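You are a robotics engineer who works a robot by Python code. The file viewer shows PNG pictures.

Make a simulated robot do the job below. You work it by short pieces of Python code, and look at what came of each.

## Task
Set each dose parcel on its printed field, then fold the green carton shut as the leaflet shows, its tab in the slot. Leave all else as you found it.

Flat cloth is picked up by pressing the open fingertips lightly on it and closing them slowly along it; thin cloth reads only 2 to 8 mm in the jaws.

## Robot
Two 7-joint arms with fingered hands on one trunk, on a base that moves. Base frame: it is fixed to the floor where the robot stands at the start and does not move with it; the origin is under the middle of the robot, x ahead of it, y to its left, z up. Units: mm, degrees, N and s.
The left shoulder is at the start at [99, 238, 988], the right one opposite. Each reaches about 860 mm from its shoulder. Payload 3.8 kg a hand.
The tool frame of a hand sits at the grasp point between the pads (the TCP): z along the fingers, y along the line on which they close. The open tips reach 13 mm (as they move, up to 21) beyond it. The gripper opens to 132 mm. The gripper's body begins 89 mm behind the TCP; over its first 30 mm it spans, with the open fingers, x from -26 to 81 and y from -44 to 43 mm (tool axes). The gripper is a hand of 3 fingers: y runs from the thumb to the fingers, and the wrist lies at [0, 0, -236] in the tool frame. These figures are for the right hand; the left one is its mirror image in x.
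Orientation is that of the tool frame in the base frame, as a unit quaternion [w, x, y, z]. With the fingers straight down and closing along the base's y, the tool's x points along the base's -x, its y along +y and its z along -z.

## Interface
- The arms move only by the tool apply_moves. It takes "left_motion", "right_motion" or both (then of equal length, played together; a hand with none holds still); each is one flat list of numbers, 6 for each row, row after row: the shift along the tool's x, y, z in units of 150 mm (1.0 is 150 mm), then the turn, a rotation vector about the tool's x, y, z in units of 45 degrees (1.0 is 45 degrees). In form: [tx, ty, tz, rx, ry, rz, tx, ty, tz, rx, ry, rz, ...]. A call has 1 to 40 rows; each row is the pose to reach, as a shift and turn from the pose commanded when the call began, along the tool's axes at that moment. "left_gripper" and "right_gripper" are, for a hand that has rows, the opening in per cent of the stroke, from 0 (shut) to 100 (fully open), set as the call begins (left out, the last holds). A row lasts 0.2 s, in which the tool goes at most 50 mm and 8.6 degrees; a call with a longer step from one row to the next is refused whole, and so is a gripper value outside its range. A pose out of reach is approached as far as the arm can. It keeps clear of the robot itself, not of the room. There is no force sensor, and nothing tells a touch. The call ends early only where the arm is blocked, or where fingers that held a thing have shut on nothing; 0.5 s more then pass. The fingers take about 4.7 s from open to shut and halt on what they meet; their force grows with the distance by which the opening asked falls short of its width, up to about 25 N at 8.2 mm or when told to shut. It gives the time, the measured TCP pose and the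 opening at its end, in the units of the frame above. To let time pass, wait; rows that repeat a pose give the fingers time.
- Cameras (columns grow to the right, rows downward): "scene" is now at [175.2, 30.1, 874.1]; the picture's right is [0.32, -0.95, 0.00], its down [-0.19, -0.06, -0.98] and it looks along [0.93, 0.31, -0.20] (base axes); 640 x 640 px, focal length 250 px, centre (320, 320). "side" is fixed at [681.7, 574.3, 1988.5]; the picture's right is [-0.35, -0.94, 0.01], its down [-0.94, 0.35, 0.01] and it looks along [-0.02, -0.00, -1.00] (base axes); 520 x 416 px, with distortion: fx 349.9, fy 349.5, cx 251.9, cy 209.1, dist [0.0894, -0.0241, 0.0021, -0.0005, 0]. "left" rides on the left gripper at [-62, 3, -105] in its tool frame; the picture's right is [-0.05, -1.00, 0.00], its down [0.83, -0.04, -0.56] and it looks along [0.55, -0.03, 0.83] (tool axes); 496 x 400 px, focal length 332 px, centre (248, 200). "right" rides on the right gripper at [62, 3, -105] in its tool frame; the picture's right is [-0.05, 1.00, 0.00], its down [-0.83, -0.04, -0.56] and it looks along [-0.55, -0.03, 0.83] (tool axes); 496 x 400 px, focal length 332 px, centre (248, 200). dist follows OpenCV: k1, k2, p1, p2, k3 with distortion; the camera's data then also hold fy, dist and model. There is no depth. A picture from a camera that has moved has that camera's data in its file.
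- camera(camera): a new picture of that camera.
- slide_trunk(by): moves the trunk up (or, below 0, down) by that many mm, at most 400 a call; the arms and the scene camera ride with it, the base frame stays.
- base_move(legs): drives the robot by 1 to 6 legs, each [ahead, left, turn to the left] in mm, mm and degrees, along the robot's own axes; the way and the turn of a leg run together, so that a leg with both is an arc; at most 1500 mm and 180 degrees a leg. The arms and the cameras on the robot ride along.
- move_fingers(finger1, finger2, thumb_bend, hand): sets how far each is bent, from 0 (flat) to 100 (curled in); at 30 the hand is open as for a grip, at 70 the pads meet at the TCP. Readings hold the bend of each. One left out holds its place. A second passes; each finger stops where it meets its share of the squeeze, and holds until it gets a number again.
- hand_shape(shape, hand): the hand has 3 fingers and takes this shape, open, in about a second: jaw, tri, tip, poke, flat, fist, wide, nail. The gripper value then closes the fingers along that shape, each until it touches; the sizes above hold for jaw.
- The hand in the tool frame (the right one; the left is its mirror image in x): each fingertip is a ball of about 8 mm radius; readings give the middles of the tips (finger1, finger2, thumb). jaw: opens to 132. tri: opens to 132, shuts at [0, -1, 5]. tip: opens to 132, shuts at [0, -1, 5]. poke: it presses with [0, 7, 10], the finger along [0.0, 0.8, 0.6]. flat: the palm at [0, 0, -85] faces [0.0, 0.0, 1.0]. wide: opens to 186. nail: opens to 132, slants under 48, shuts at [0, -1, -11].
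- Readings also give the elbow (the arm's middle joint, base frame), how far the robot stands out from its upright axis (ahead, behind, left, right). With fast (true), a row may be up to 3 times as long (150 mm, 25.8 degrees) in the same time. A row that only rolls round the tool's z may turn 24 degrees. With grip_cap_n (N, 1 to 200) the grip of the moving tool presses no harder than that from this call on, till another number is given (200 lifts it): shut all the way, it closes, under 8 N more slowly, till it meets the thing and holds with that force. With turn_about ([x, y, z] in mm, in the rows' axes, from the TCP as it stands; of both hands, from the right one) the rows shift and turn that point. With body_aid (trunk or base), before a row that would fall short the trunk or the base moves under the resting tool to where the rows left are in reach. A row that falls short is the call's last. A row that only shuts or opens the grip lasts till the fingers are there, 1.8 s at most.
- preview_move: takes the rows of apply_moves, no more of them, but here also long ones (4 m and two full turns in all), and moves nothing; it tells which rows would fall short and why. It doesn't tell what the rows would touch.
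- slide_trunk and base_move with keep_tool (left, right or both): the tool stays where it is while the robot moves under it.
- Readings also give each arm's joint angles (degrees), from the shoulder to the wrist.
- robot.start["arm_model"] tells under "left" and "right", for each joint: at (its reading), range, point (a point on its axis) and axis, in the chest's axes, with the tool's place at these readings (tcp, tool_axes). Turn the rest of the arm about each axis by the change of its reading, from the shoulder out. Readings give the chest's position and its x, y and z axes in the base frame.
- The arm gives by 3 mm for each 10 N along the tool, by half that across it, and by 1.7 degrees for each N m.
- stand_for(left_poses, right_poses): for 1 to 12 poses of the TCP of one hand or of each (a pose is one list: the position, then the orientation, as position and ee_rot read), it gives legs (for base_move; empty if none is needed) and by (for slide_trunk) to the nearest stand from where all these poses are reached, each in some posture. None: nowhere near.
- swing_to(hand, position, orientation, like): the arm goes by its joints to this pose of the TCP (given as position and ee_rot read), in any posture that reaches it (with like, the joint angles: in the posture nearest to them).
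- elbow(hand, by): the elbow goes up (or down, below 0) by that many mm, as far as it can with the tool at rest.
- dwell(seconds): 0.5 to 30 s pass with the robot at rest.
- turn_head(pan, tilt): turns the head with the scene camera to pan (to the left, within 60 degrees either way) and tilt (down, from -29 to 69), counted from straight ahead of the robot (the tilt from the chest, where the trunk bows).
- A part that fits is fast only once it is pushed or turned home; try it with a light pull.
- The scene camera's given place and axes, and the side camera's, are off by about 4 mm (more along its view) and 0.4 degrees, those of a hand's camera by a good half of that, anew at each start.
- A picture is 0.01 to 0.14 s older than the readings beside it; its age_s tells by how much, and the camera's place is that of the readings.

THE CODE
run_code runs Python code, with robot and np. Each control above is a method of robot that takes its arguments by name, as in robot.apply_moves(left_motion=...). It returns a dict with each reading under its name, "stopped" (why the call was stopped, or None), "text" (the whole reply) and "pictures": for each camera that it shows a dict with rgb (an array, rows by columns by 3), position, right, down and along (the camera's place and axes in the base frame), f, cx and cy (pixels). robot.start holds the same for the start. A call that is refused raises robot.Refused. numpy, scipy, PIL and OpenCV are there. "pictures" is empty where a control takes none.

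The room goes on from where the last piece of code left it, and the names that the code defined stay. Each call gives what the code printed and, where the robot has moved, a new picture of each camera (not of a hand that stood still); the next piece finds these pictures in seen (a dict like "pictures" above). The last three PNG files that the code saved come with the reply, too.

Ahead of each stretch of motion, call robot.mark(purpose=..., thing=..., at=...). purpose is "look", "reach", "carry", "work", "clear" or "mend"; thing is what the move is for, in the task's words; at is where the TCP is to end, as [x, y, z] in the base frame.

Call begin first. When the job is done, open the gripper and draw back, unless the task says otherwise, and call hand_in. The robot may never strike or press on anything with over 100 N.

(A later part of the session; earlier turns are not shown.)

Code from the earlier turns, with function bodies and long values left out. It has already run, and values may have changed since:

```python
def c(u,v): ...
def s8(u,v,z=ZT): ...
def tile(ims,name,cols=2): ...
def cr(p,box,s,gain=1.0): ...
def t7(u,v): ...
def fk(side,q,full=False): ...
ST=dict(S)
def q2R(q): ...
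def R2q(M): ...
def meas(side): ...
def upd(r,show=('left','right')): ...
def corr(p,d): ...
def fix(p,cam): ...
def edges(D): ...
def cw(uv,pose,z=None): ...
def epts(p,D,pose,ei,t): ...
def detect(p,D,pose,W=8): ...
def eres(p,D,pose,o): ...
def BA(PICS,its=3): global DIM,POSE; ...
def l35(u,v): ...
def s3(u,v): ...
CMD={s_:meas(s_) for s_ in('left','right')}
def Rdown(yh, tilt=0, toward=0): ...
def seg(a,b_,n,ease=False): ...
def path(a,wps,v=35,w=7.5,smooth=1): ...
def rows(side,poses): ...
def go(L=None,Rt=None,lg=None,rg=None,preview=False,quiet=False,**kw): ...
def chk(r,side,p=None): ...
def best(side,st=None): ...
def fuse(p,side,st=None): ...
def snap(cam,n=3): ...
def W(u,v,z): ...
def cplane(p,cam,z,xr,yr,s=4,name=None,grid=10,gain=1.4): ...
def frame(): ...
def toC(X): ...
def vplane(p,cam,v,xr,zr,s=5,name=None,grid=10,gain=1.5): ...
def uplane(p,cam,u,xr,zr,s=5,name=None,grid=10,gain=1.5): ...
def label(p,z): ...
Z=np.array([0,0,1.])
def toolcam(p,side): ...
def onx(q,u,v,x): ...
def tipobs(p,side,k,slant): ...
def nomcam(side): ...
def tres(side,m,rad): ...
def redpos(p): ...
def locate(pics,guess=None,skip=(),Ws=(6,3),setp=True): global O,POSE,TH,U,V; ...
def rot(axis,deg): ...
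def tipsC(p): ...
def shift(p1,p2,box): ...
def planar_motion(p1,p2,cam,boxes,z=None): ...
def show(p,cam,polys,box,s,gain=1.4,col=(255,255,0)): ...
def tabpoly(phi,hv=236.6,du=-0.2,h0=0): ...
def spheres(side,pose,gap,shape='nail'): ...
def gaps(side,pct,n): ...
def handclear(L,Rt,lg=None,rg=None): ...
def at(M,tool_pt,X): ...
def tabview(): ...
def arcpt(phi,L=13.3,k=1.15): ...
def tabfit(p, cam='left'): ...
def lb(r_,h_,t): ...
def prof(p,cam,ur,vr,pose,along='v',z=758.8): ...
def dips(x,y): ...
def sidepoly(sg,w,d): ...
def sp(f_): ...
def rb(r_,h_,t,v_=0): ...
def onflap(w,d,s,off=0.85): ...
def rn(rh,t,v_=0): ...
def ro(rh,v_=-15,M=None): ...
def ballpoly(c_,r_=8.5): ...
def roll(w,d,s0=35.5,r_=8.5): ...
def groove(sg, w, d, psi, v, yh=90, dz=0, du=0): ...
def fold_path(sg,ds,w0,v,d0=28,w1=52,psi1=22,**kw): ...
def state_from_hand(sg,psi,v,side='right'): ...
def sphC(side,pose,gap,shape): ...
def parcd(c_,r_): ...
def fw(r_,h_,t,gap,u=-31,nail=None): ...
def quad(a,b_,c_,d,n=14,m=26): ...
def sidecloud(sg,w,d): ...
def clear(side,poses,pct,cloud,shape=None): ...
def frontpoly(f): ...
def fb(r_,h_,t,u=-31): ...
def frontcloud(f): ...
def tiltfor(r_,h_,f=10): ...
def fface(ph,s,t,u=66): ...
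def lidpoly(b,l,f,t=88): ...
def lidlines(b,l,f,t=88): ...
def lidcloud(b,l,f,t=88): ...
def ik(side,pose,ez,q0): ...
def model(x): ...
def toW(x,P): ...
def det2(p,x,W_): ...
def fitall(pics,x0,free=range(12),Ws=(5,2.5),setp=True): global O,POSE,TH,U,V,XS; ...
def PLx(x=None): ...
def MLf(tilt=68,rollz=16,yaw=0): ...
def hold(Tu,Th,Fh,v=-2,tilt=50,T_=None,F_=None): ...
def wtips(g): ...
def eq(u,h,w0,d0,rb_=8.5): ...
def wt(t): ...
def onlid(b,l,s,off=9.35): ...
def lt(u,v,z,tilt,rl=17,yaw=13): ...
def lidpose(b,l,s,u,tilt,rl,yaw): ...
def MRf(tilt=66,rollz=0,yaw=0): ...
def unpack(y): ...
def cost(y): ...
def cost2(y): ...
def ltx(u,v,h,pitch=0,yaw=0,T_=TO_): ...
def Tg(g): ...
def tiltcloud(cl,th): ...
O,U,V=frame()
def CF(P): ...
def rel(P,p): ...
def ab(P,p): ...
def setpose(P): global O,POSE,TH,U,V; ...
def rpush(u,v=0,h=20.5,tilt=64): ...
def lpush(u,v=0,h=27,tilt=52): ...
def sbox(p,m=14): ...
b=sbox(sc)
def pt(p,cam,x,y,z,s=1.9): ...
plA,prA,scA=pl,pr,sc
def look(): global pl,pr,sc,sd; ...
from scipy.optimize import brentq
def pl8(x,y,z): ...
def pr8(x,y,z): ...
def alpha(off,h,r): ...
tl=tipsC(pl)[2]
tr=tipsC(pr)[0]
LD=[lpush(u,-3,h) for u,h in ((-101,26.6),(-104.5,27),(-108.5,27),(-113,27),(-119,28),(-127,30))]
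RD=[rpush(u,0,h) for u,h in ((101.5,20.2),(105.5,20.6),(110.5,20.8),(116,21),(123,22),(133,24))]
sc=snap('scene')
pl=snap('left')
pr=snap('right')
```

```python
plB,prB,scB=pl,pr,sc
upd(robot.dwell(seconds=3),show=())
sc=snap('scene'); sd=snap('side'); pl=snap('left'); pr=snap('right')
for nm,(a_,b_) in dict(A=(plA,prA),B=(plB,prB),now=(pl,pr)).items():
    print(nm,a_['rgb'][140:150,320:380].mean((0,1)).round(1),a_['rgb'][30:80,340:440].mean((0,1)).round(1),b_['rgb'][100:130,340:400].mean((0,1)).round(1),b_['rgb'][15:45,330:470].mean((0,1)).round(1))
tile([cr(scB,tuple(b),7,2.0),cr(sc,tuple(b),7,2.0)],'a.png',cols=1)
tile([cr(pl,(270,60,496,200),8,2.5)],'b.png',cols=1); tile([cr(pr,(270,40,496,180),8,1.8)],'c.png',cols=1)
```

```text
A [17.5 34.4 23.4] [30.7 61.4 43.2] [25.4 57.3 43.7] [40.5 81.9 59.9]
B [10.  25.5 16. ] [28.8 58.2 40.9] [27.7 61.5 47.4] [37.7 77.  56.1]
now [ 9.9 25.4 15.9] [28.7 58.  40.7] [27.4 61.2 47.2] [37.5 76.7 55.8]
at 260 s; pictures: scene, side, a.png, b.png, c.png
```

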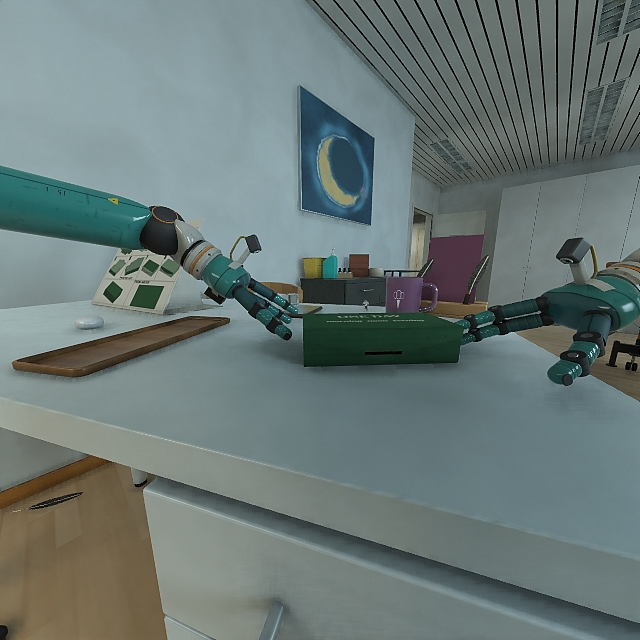

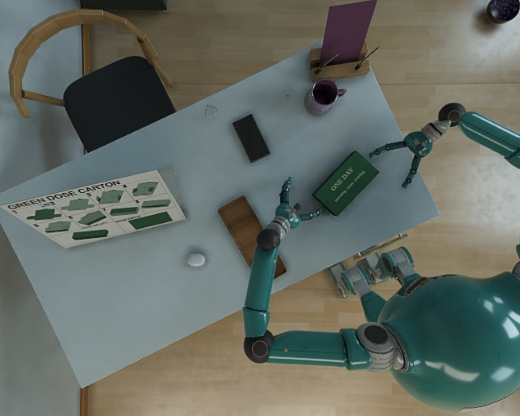

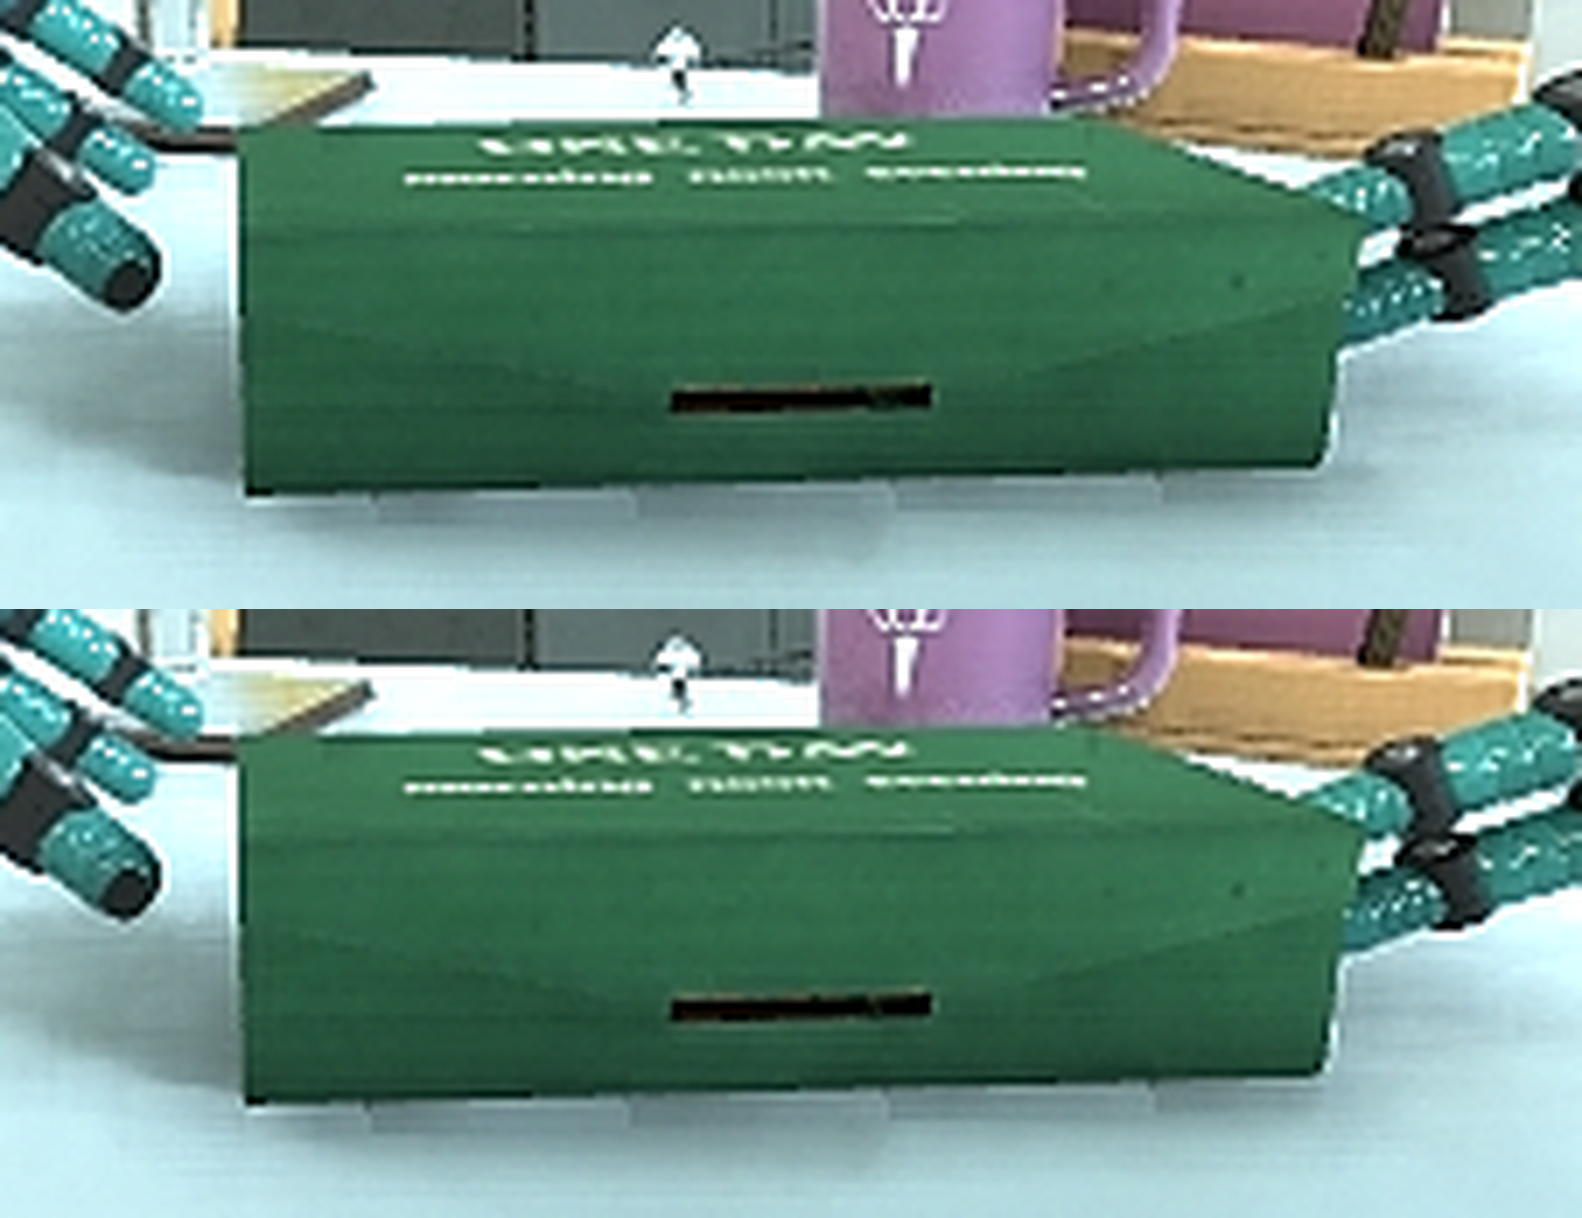

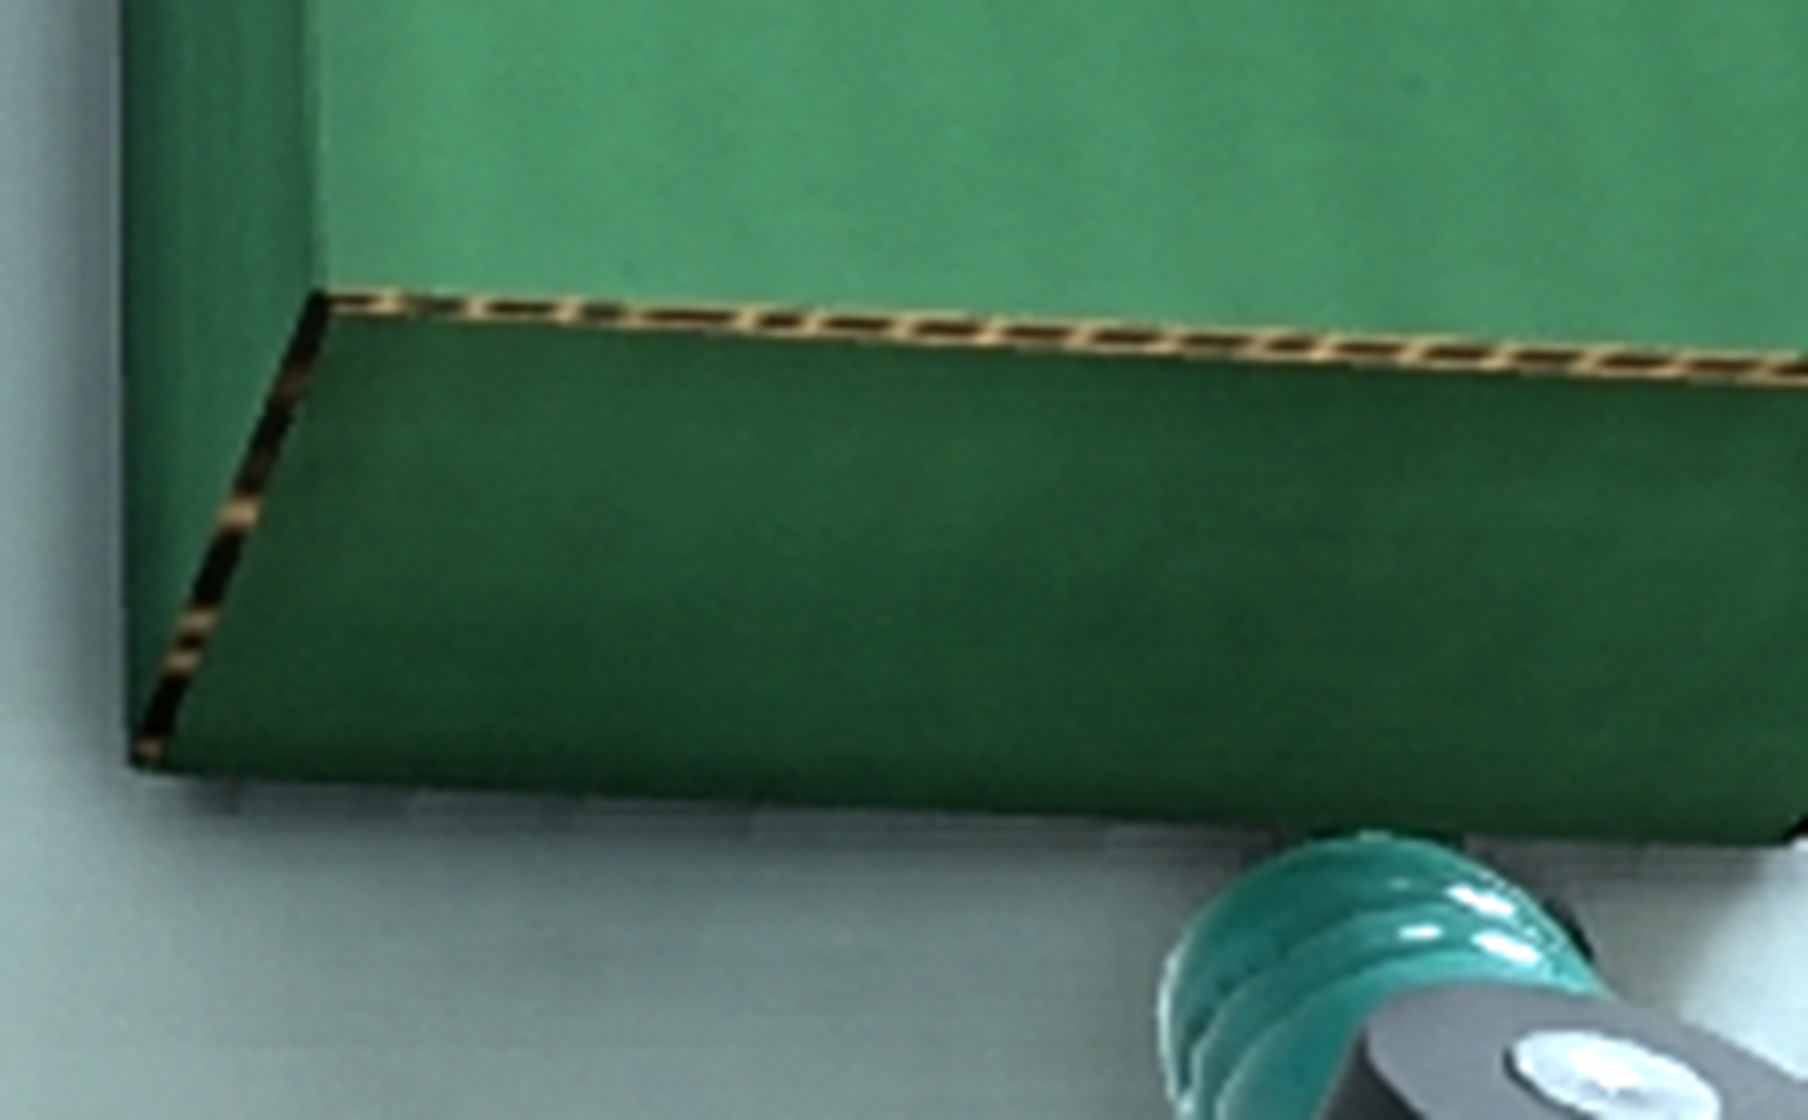

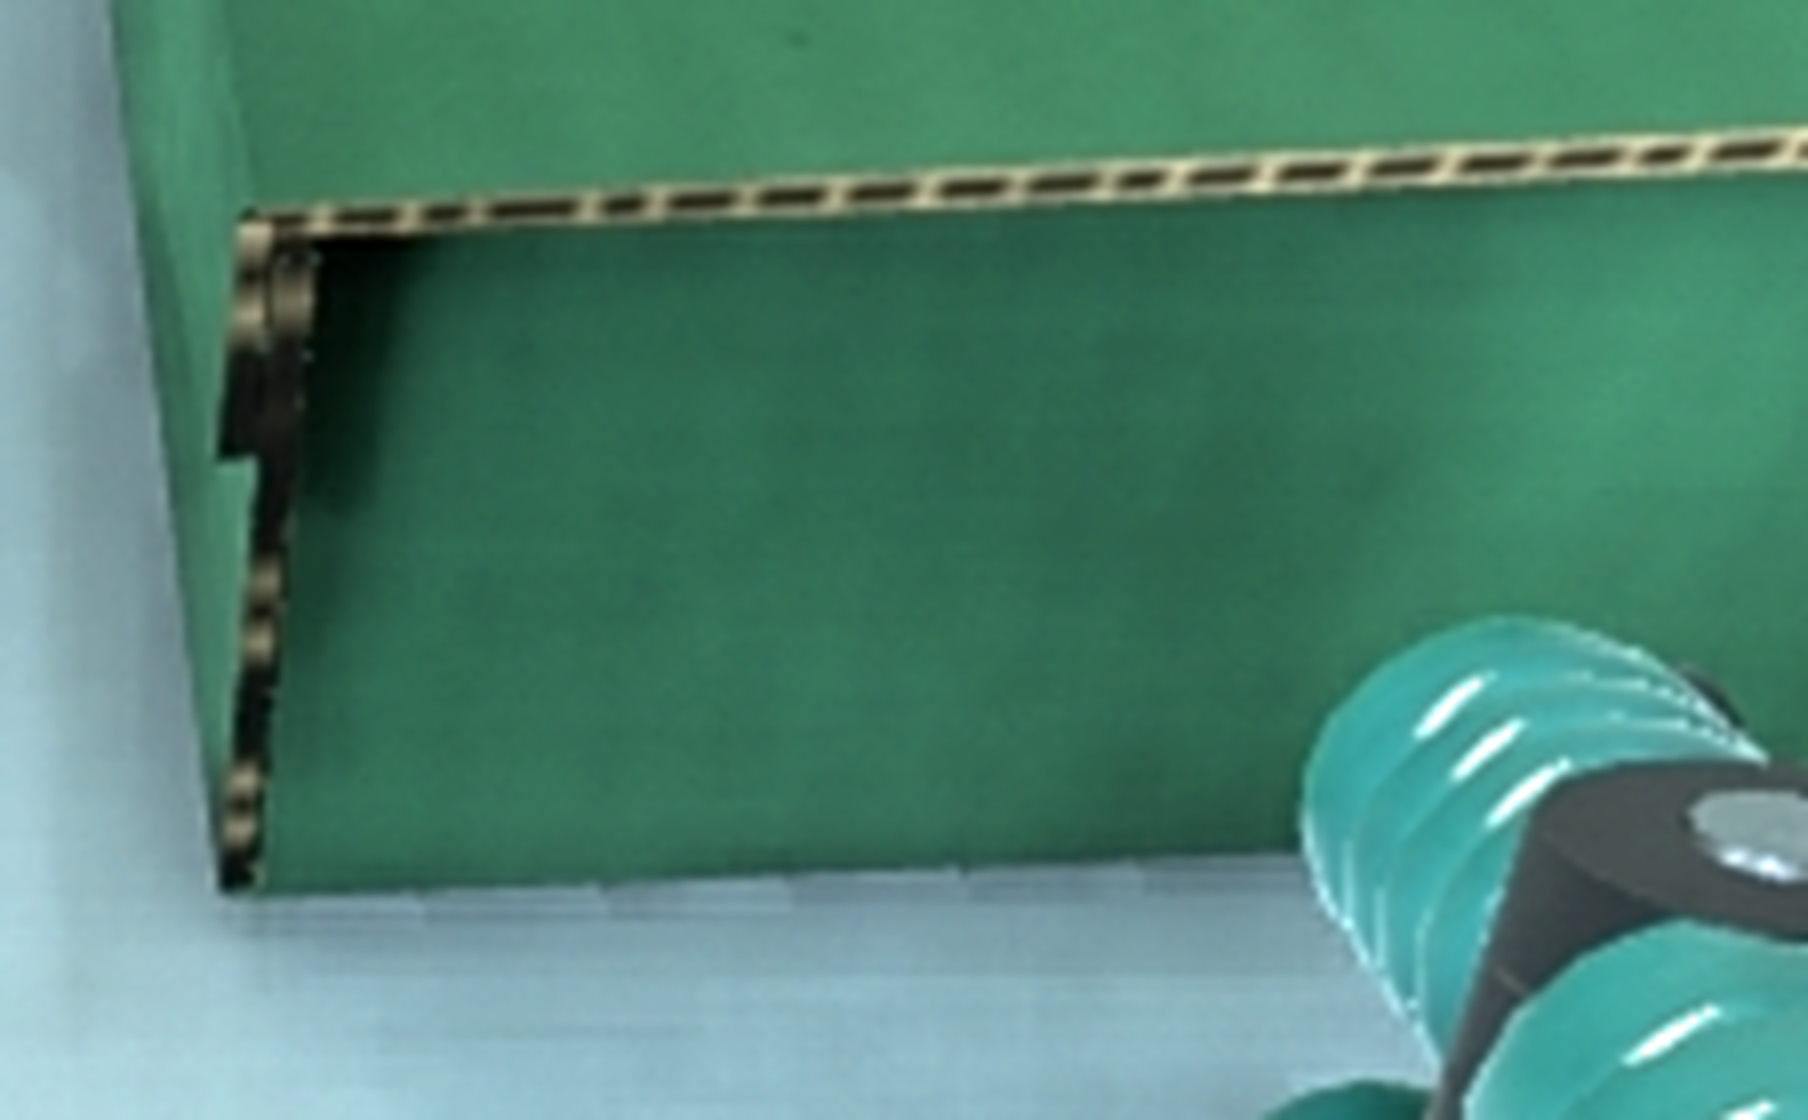

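```python
l0=CMD['left']; r0=CMD['right']
LE=seg(l0,(l0[0]-48*U-28*V+42*Z,l0[1]),3,True); RE=seg(r0,(r0[0]+55*U+28*V+42*Z,r0[1]),3,True)
robot.mark(purpose='clear',thing='green carton',at=LE[-1][0].round(0).tolist())
go(L=LE,Rt=RE,quiet=True)
sc=snap('scene'); sd=snap('side'); pl=snap('left',5); pr=snap('right',5)
tile([cr(pl,(220,40,496,190),7,2.5)],'b.png',cols=1); tile([cr(pr,(200,20,476,170),7,1.8)],'c.png',cols=1)
```

```text
err left [ 1.5  1.3 -0.8] [-0.1 -0.  -0.4] t 261.1
  err right [-0.4 -1.   0.7] [ 0.1 -0.  -0.1] t 261.1
at 261 s; pictures: scene, right, left, side, b.png, c.png
```

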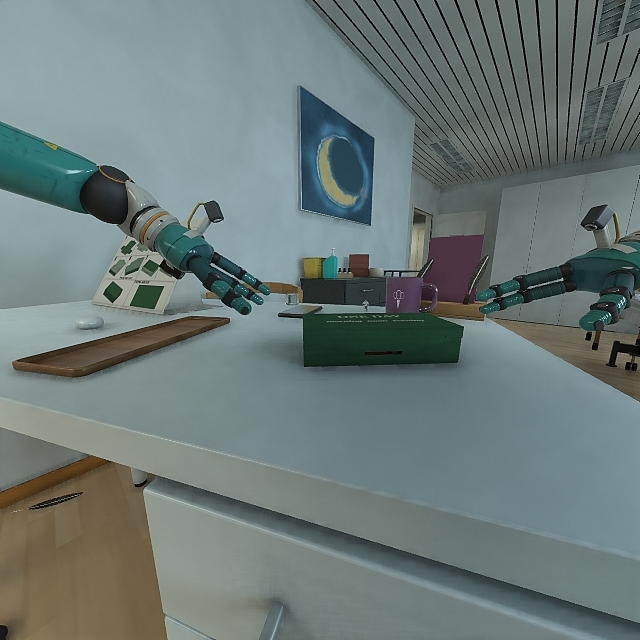

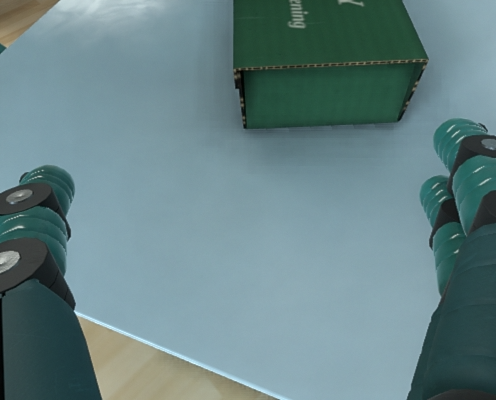

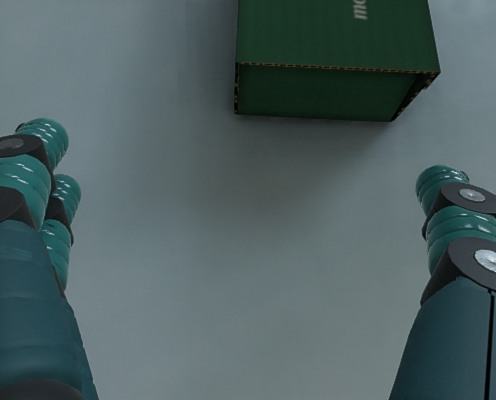

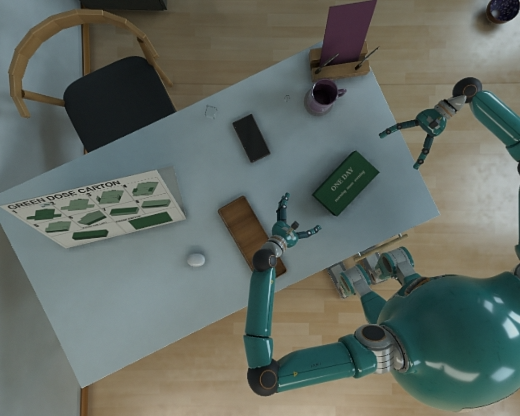

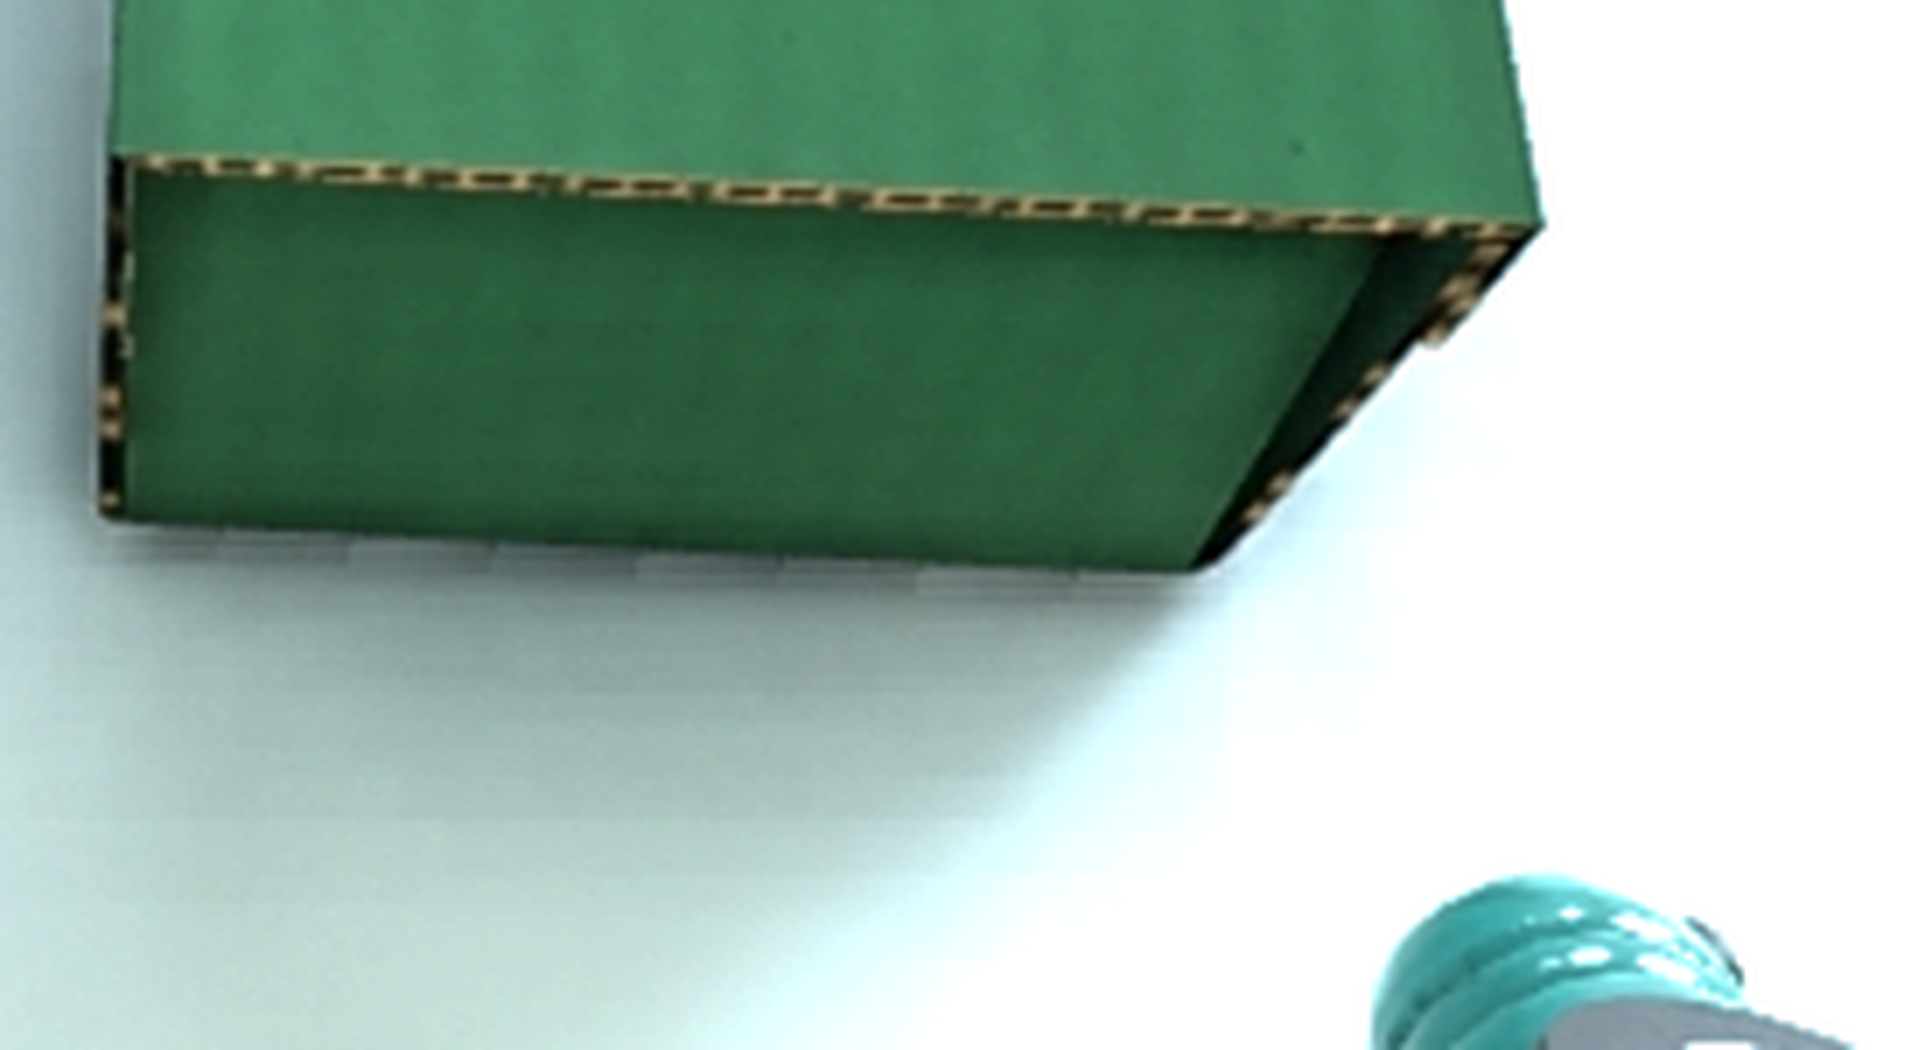

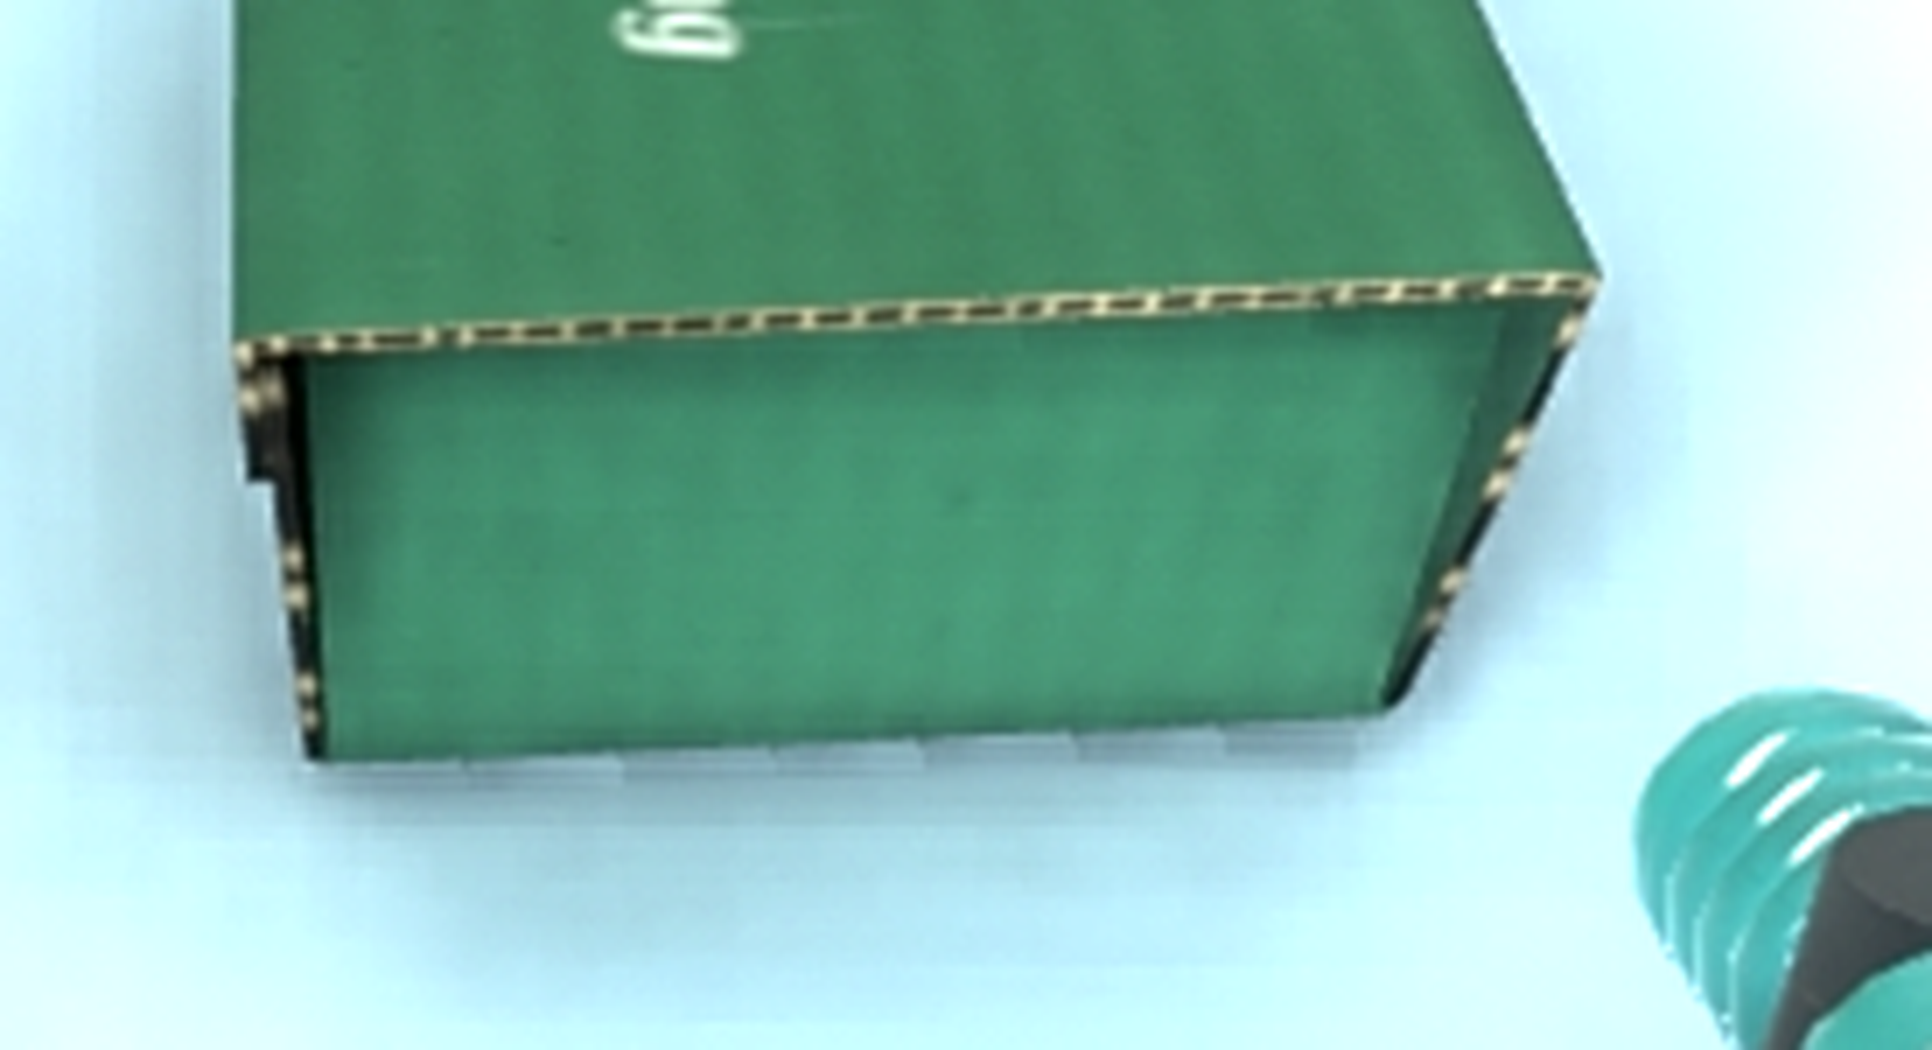

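```python
def rayC(p,cam,x,y):
    q=fix(p,cam); d=q['along']+q['right']*(x-q['cx'])/q['f']+q['down']*(y-q['cy'])/q['f']; return toC(q['position']),np.array([d@U,d@V,d[2]])
def wallang(p,cam,o,s,bot,top,bot2):
    f_=lambda a:rayC(p,cam,o[0]+a[0]/s,o[1]+a[1]/s)
    c0,d0=f_(bot); B=c0+d0*(759.2-c0[2])/d0[2]; c2,d2=f_(bot2); B2=c2+d2*(759.2-c2[2])/d2[2]
    ax=(B-B2)/np.linalg.norm(B-B2); c1,d1=f_(top); T=c1+d1*((B-c1)@ax)/(d1@ax)
    n=np.cross(ax,[0,0,1.]); n*=-np.sign(n[0]*B[0]); print(cam,B,B2,T,'angle',90+np.degrees(np.arctan2((T-B)@n,T[2]-B[2])))
wallang(pl,'left',(220,40),7,(1191,572),(1388,235),(126,520))
wallang(pr,'right',(200,20),7,(1380,714),(1506,305),(326,763))
# cross-section
def onu(p,cam,o,s,a,u):
    c0,d0=rayC(p,cam,o[0]+a[0]/s,o[1]+a[1]/s); return (c0+d0*(u-c0[0])/d0[0]).round(1)
print([onu(pr,'right',(200,20),7,a,102).tolist() for a in((235,340),(1603,268),(1400,708),(305,762),(247,482),(286,365))])
print([onu(pl,'left',(220,40),7,a,-102.5).tolist() for a in((110,152),(1546,222),(1215,568),(97,515))])
```

```text
left [-102.   -50.6  759.2] [-101.6   50.6  759.2] [-93.9 -50.7 796.6] angle 102.16654147614196
right [102.2  52.9 759.2] [101.9 -49.5 759.2] [ 92.2  52.9 797.7] angle 104.5992766823604
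[[102.0, -54.4, 808.6], [102.0, 53.6, 808.5], [102.0, 54.7, 759.7], [102.0, -51.6, 759.6], [102.0, -54.6, 794.3], [102.0, -50.5, 806.0]]
[[-102.5, 52.4, 808.6], [-102.5, -54.9, 808.9], [-102.5, -52.1, 760.9], [-102.5, 53.2, 761.2]]
at 261 s; pictures: none, as the robot has not moved
```

```python
from scipy.ndimage import map_coordinates, gaussian_filter
def edgefit(p,a,b_,w=2.2,n=30,t0=0.12,t1=0.9):
    g=gaussian_filter(p['rgb'].astype(float)[...,1],0.5); a=np.array(a,float); b_=np.array(b_,float)
    for it in range(2):
        d=(b_-a)/np.linalg.norm(b_-a); nn=np.array([-d[1],d[0]]); ts=np.linspace(t0,t1,n); ss=np.linspace(-w,w,45); o=[]
        for t in ts:
            c_=a+(b_-a)*t; q=c_+ss[:,None]*nn; v=map_coordinates(g,[q[:,1]-.5,q[:,0]-.5],order=3); dv=np.abs(np.gradient(v)); dv=np.maximum(dv-0.6*dv.max(),0); o.append((dv*ss).sum()/dv.sum())
        k=np.polyfit(ts,o,1); a,b_=a+nn*k[1],b_+nn*(k[0]+k[1])
    return a,b_
def lineplane(p,cam,e):
    c0,d0=rayC(p,cam,*e[0]); c1,d1=rayC(p,cam,*e[1]); n=np.cross(d0,d1); return n/np.linalg.norm(n)
def angs(p,cam,side,hinge,near=None):
    e=edgefit(p,*side); h=edgefit(p,*hinge); ax=np.cross(lineplane(p,cam,h),[0,0,1.]); ax/=np.linalg.norm(ax); ax*=np.sign(ax[1])
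    d=np.cross(lineplane(p,cam,e),ax); d*=np.sign(d[2]); uu=np.cross(ax,[0,0,1.])*(1 if cam=='left' else -1)
    a=90+np.degrees(np.arctan2(d@uu,d[2])); out=[round(a,2)]
    if near:
        nw=np.cross(ax,d); d2=np.cross(lineplane(p,cam,edgefit(p,*near,w=1.5)),nw); d2*=np.sign(d2[2])/np.linalg.norm(d2); out.append(round(np.degrees(np.arcsin(d2@ax)),2))
    return out
px=lambda o,*A:[np.array(o)+np.array(a)/7 for a in A]
EL=(px((220,40),(1191,572),(1388,235)),px((220,40),(126,520),(1191,572)))
ER=(px((200,20),(1380,714),(1506,305)),px((200,20),(326,763),(1380,714)),px((200,20),(326,763),(305,355)))
print(angs(pl,'left',*EL),angs(pr,'right',*ER))
plC,prC=pl,pr
upd(robot.dwell(seconds=8),show=())
pl=snap('left',5); pr=snap('right',5)
print(ST['time_s'],angs(pl,'left',*EL),angs(pr,'right',*ER))
tile([cr(plC,(220,50,496,135),7,2.5),cr(pl,(220,50,496,135),7,2.5)],'b.png',cols=1); tile([cr(prC,(200,50,476,135),7,1.8),cr(pr,(200,50,476,135),7,1.8)],'c.png',cols=1)
```

```text
[np.float64(100.85)] [np.float64(103.35), np.float64(0.82)]
269.1 [np.float64(101.16)] [np.float64(103.85), np.float64(0.29)]
at 269 s; pictures: scene, side, b.png, c.png
```

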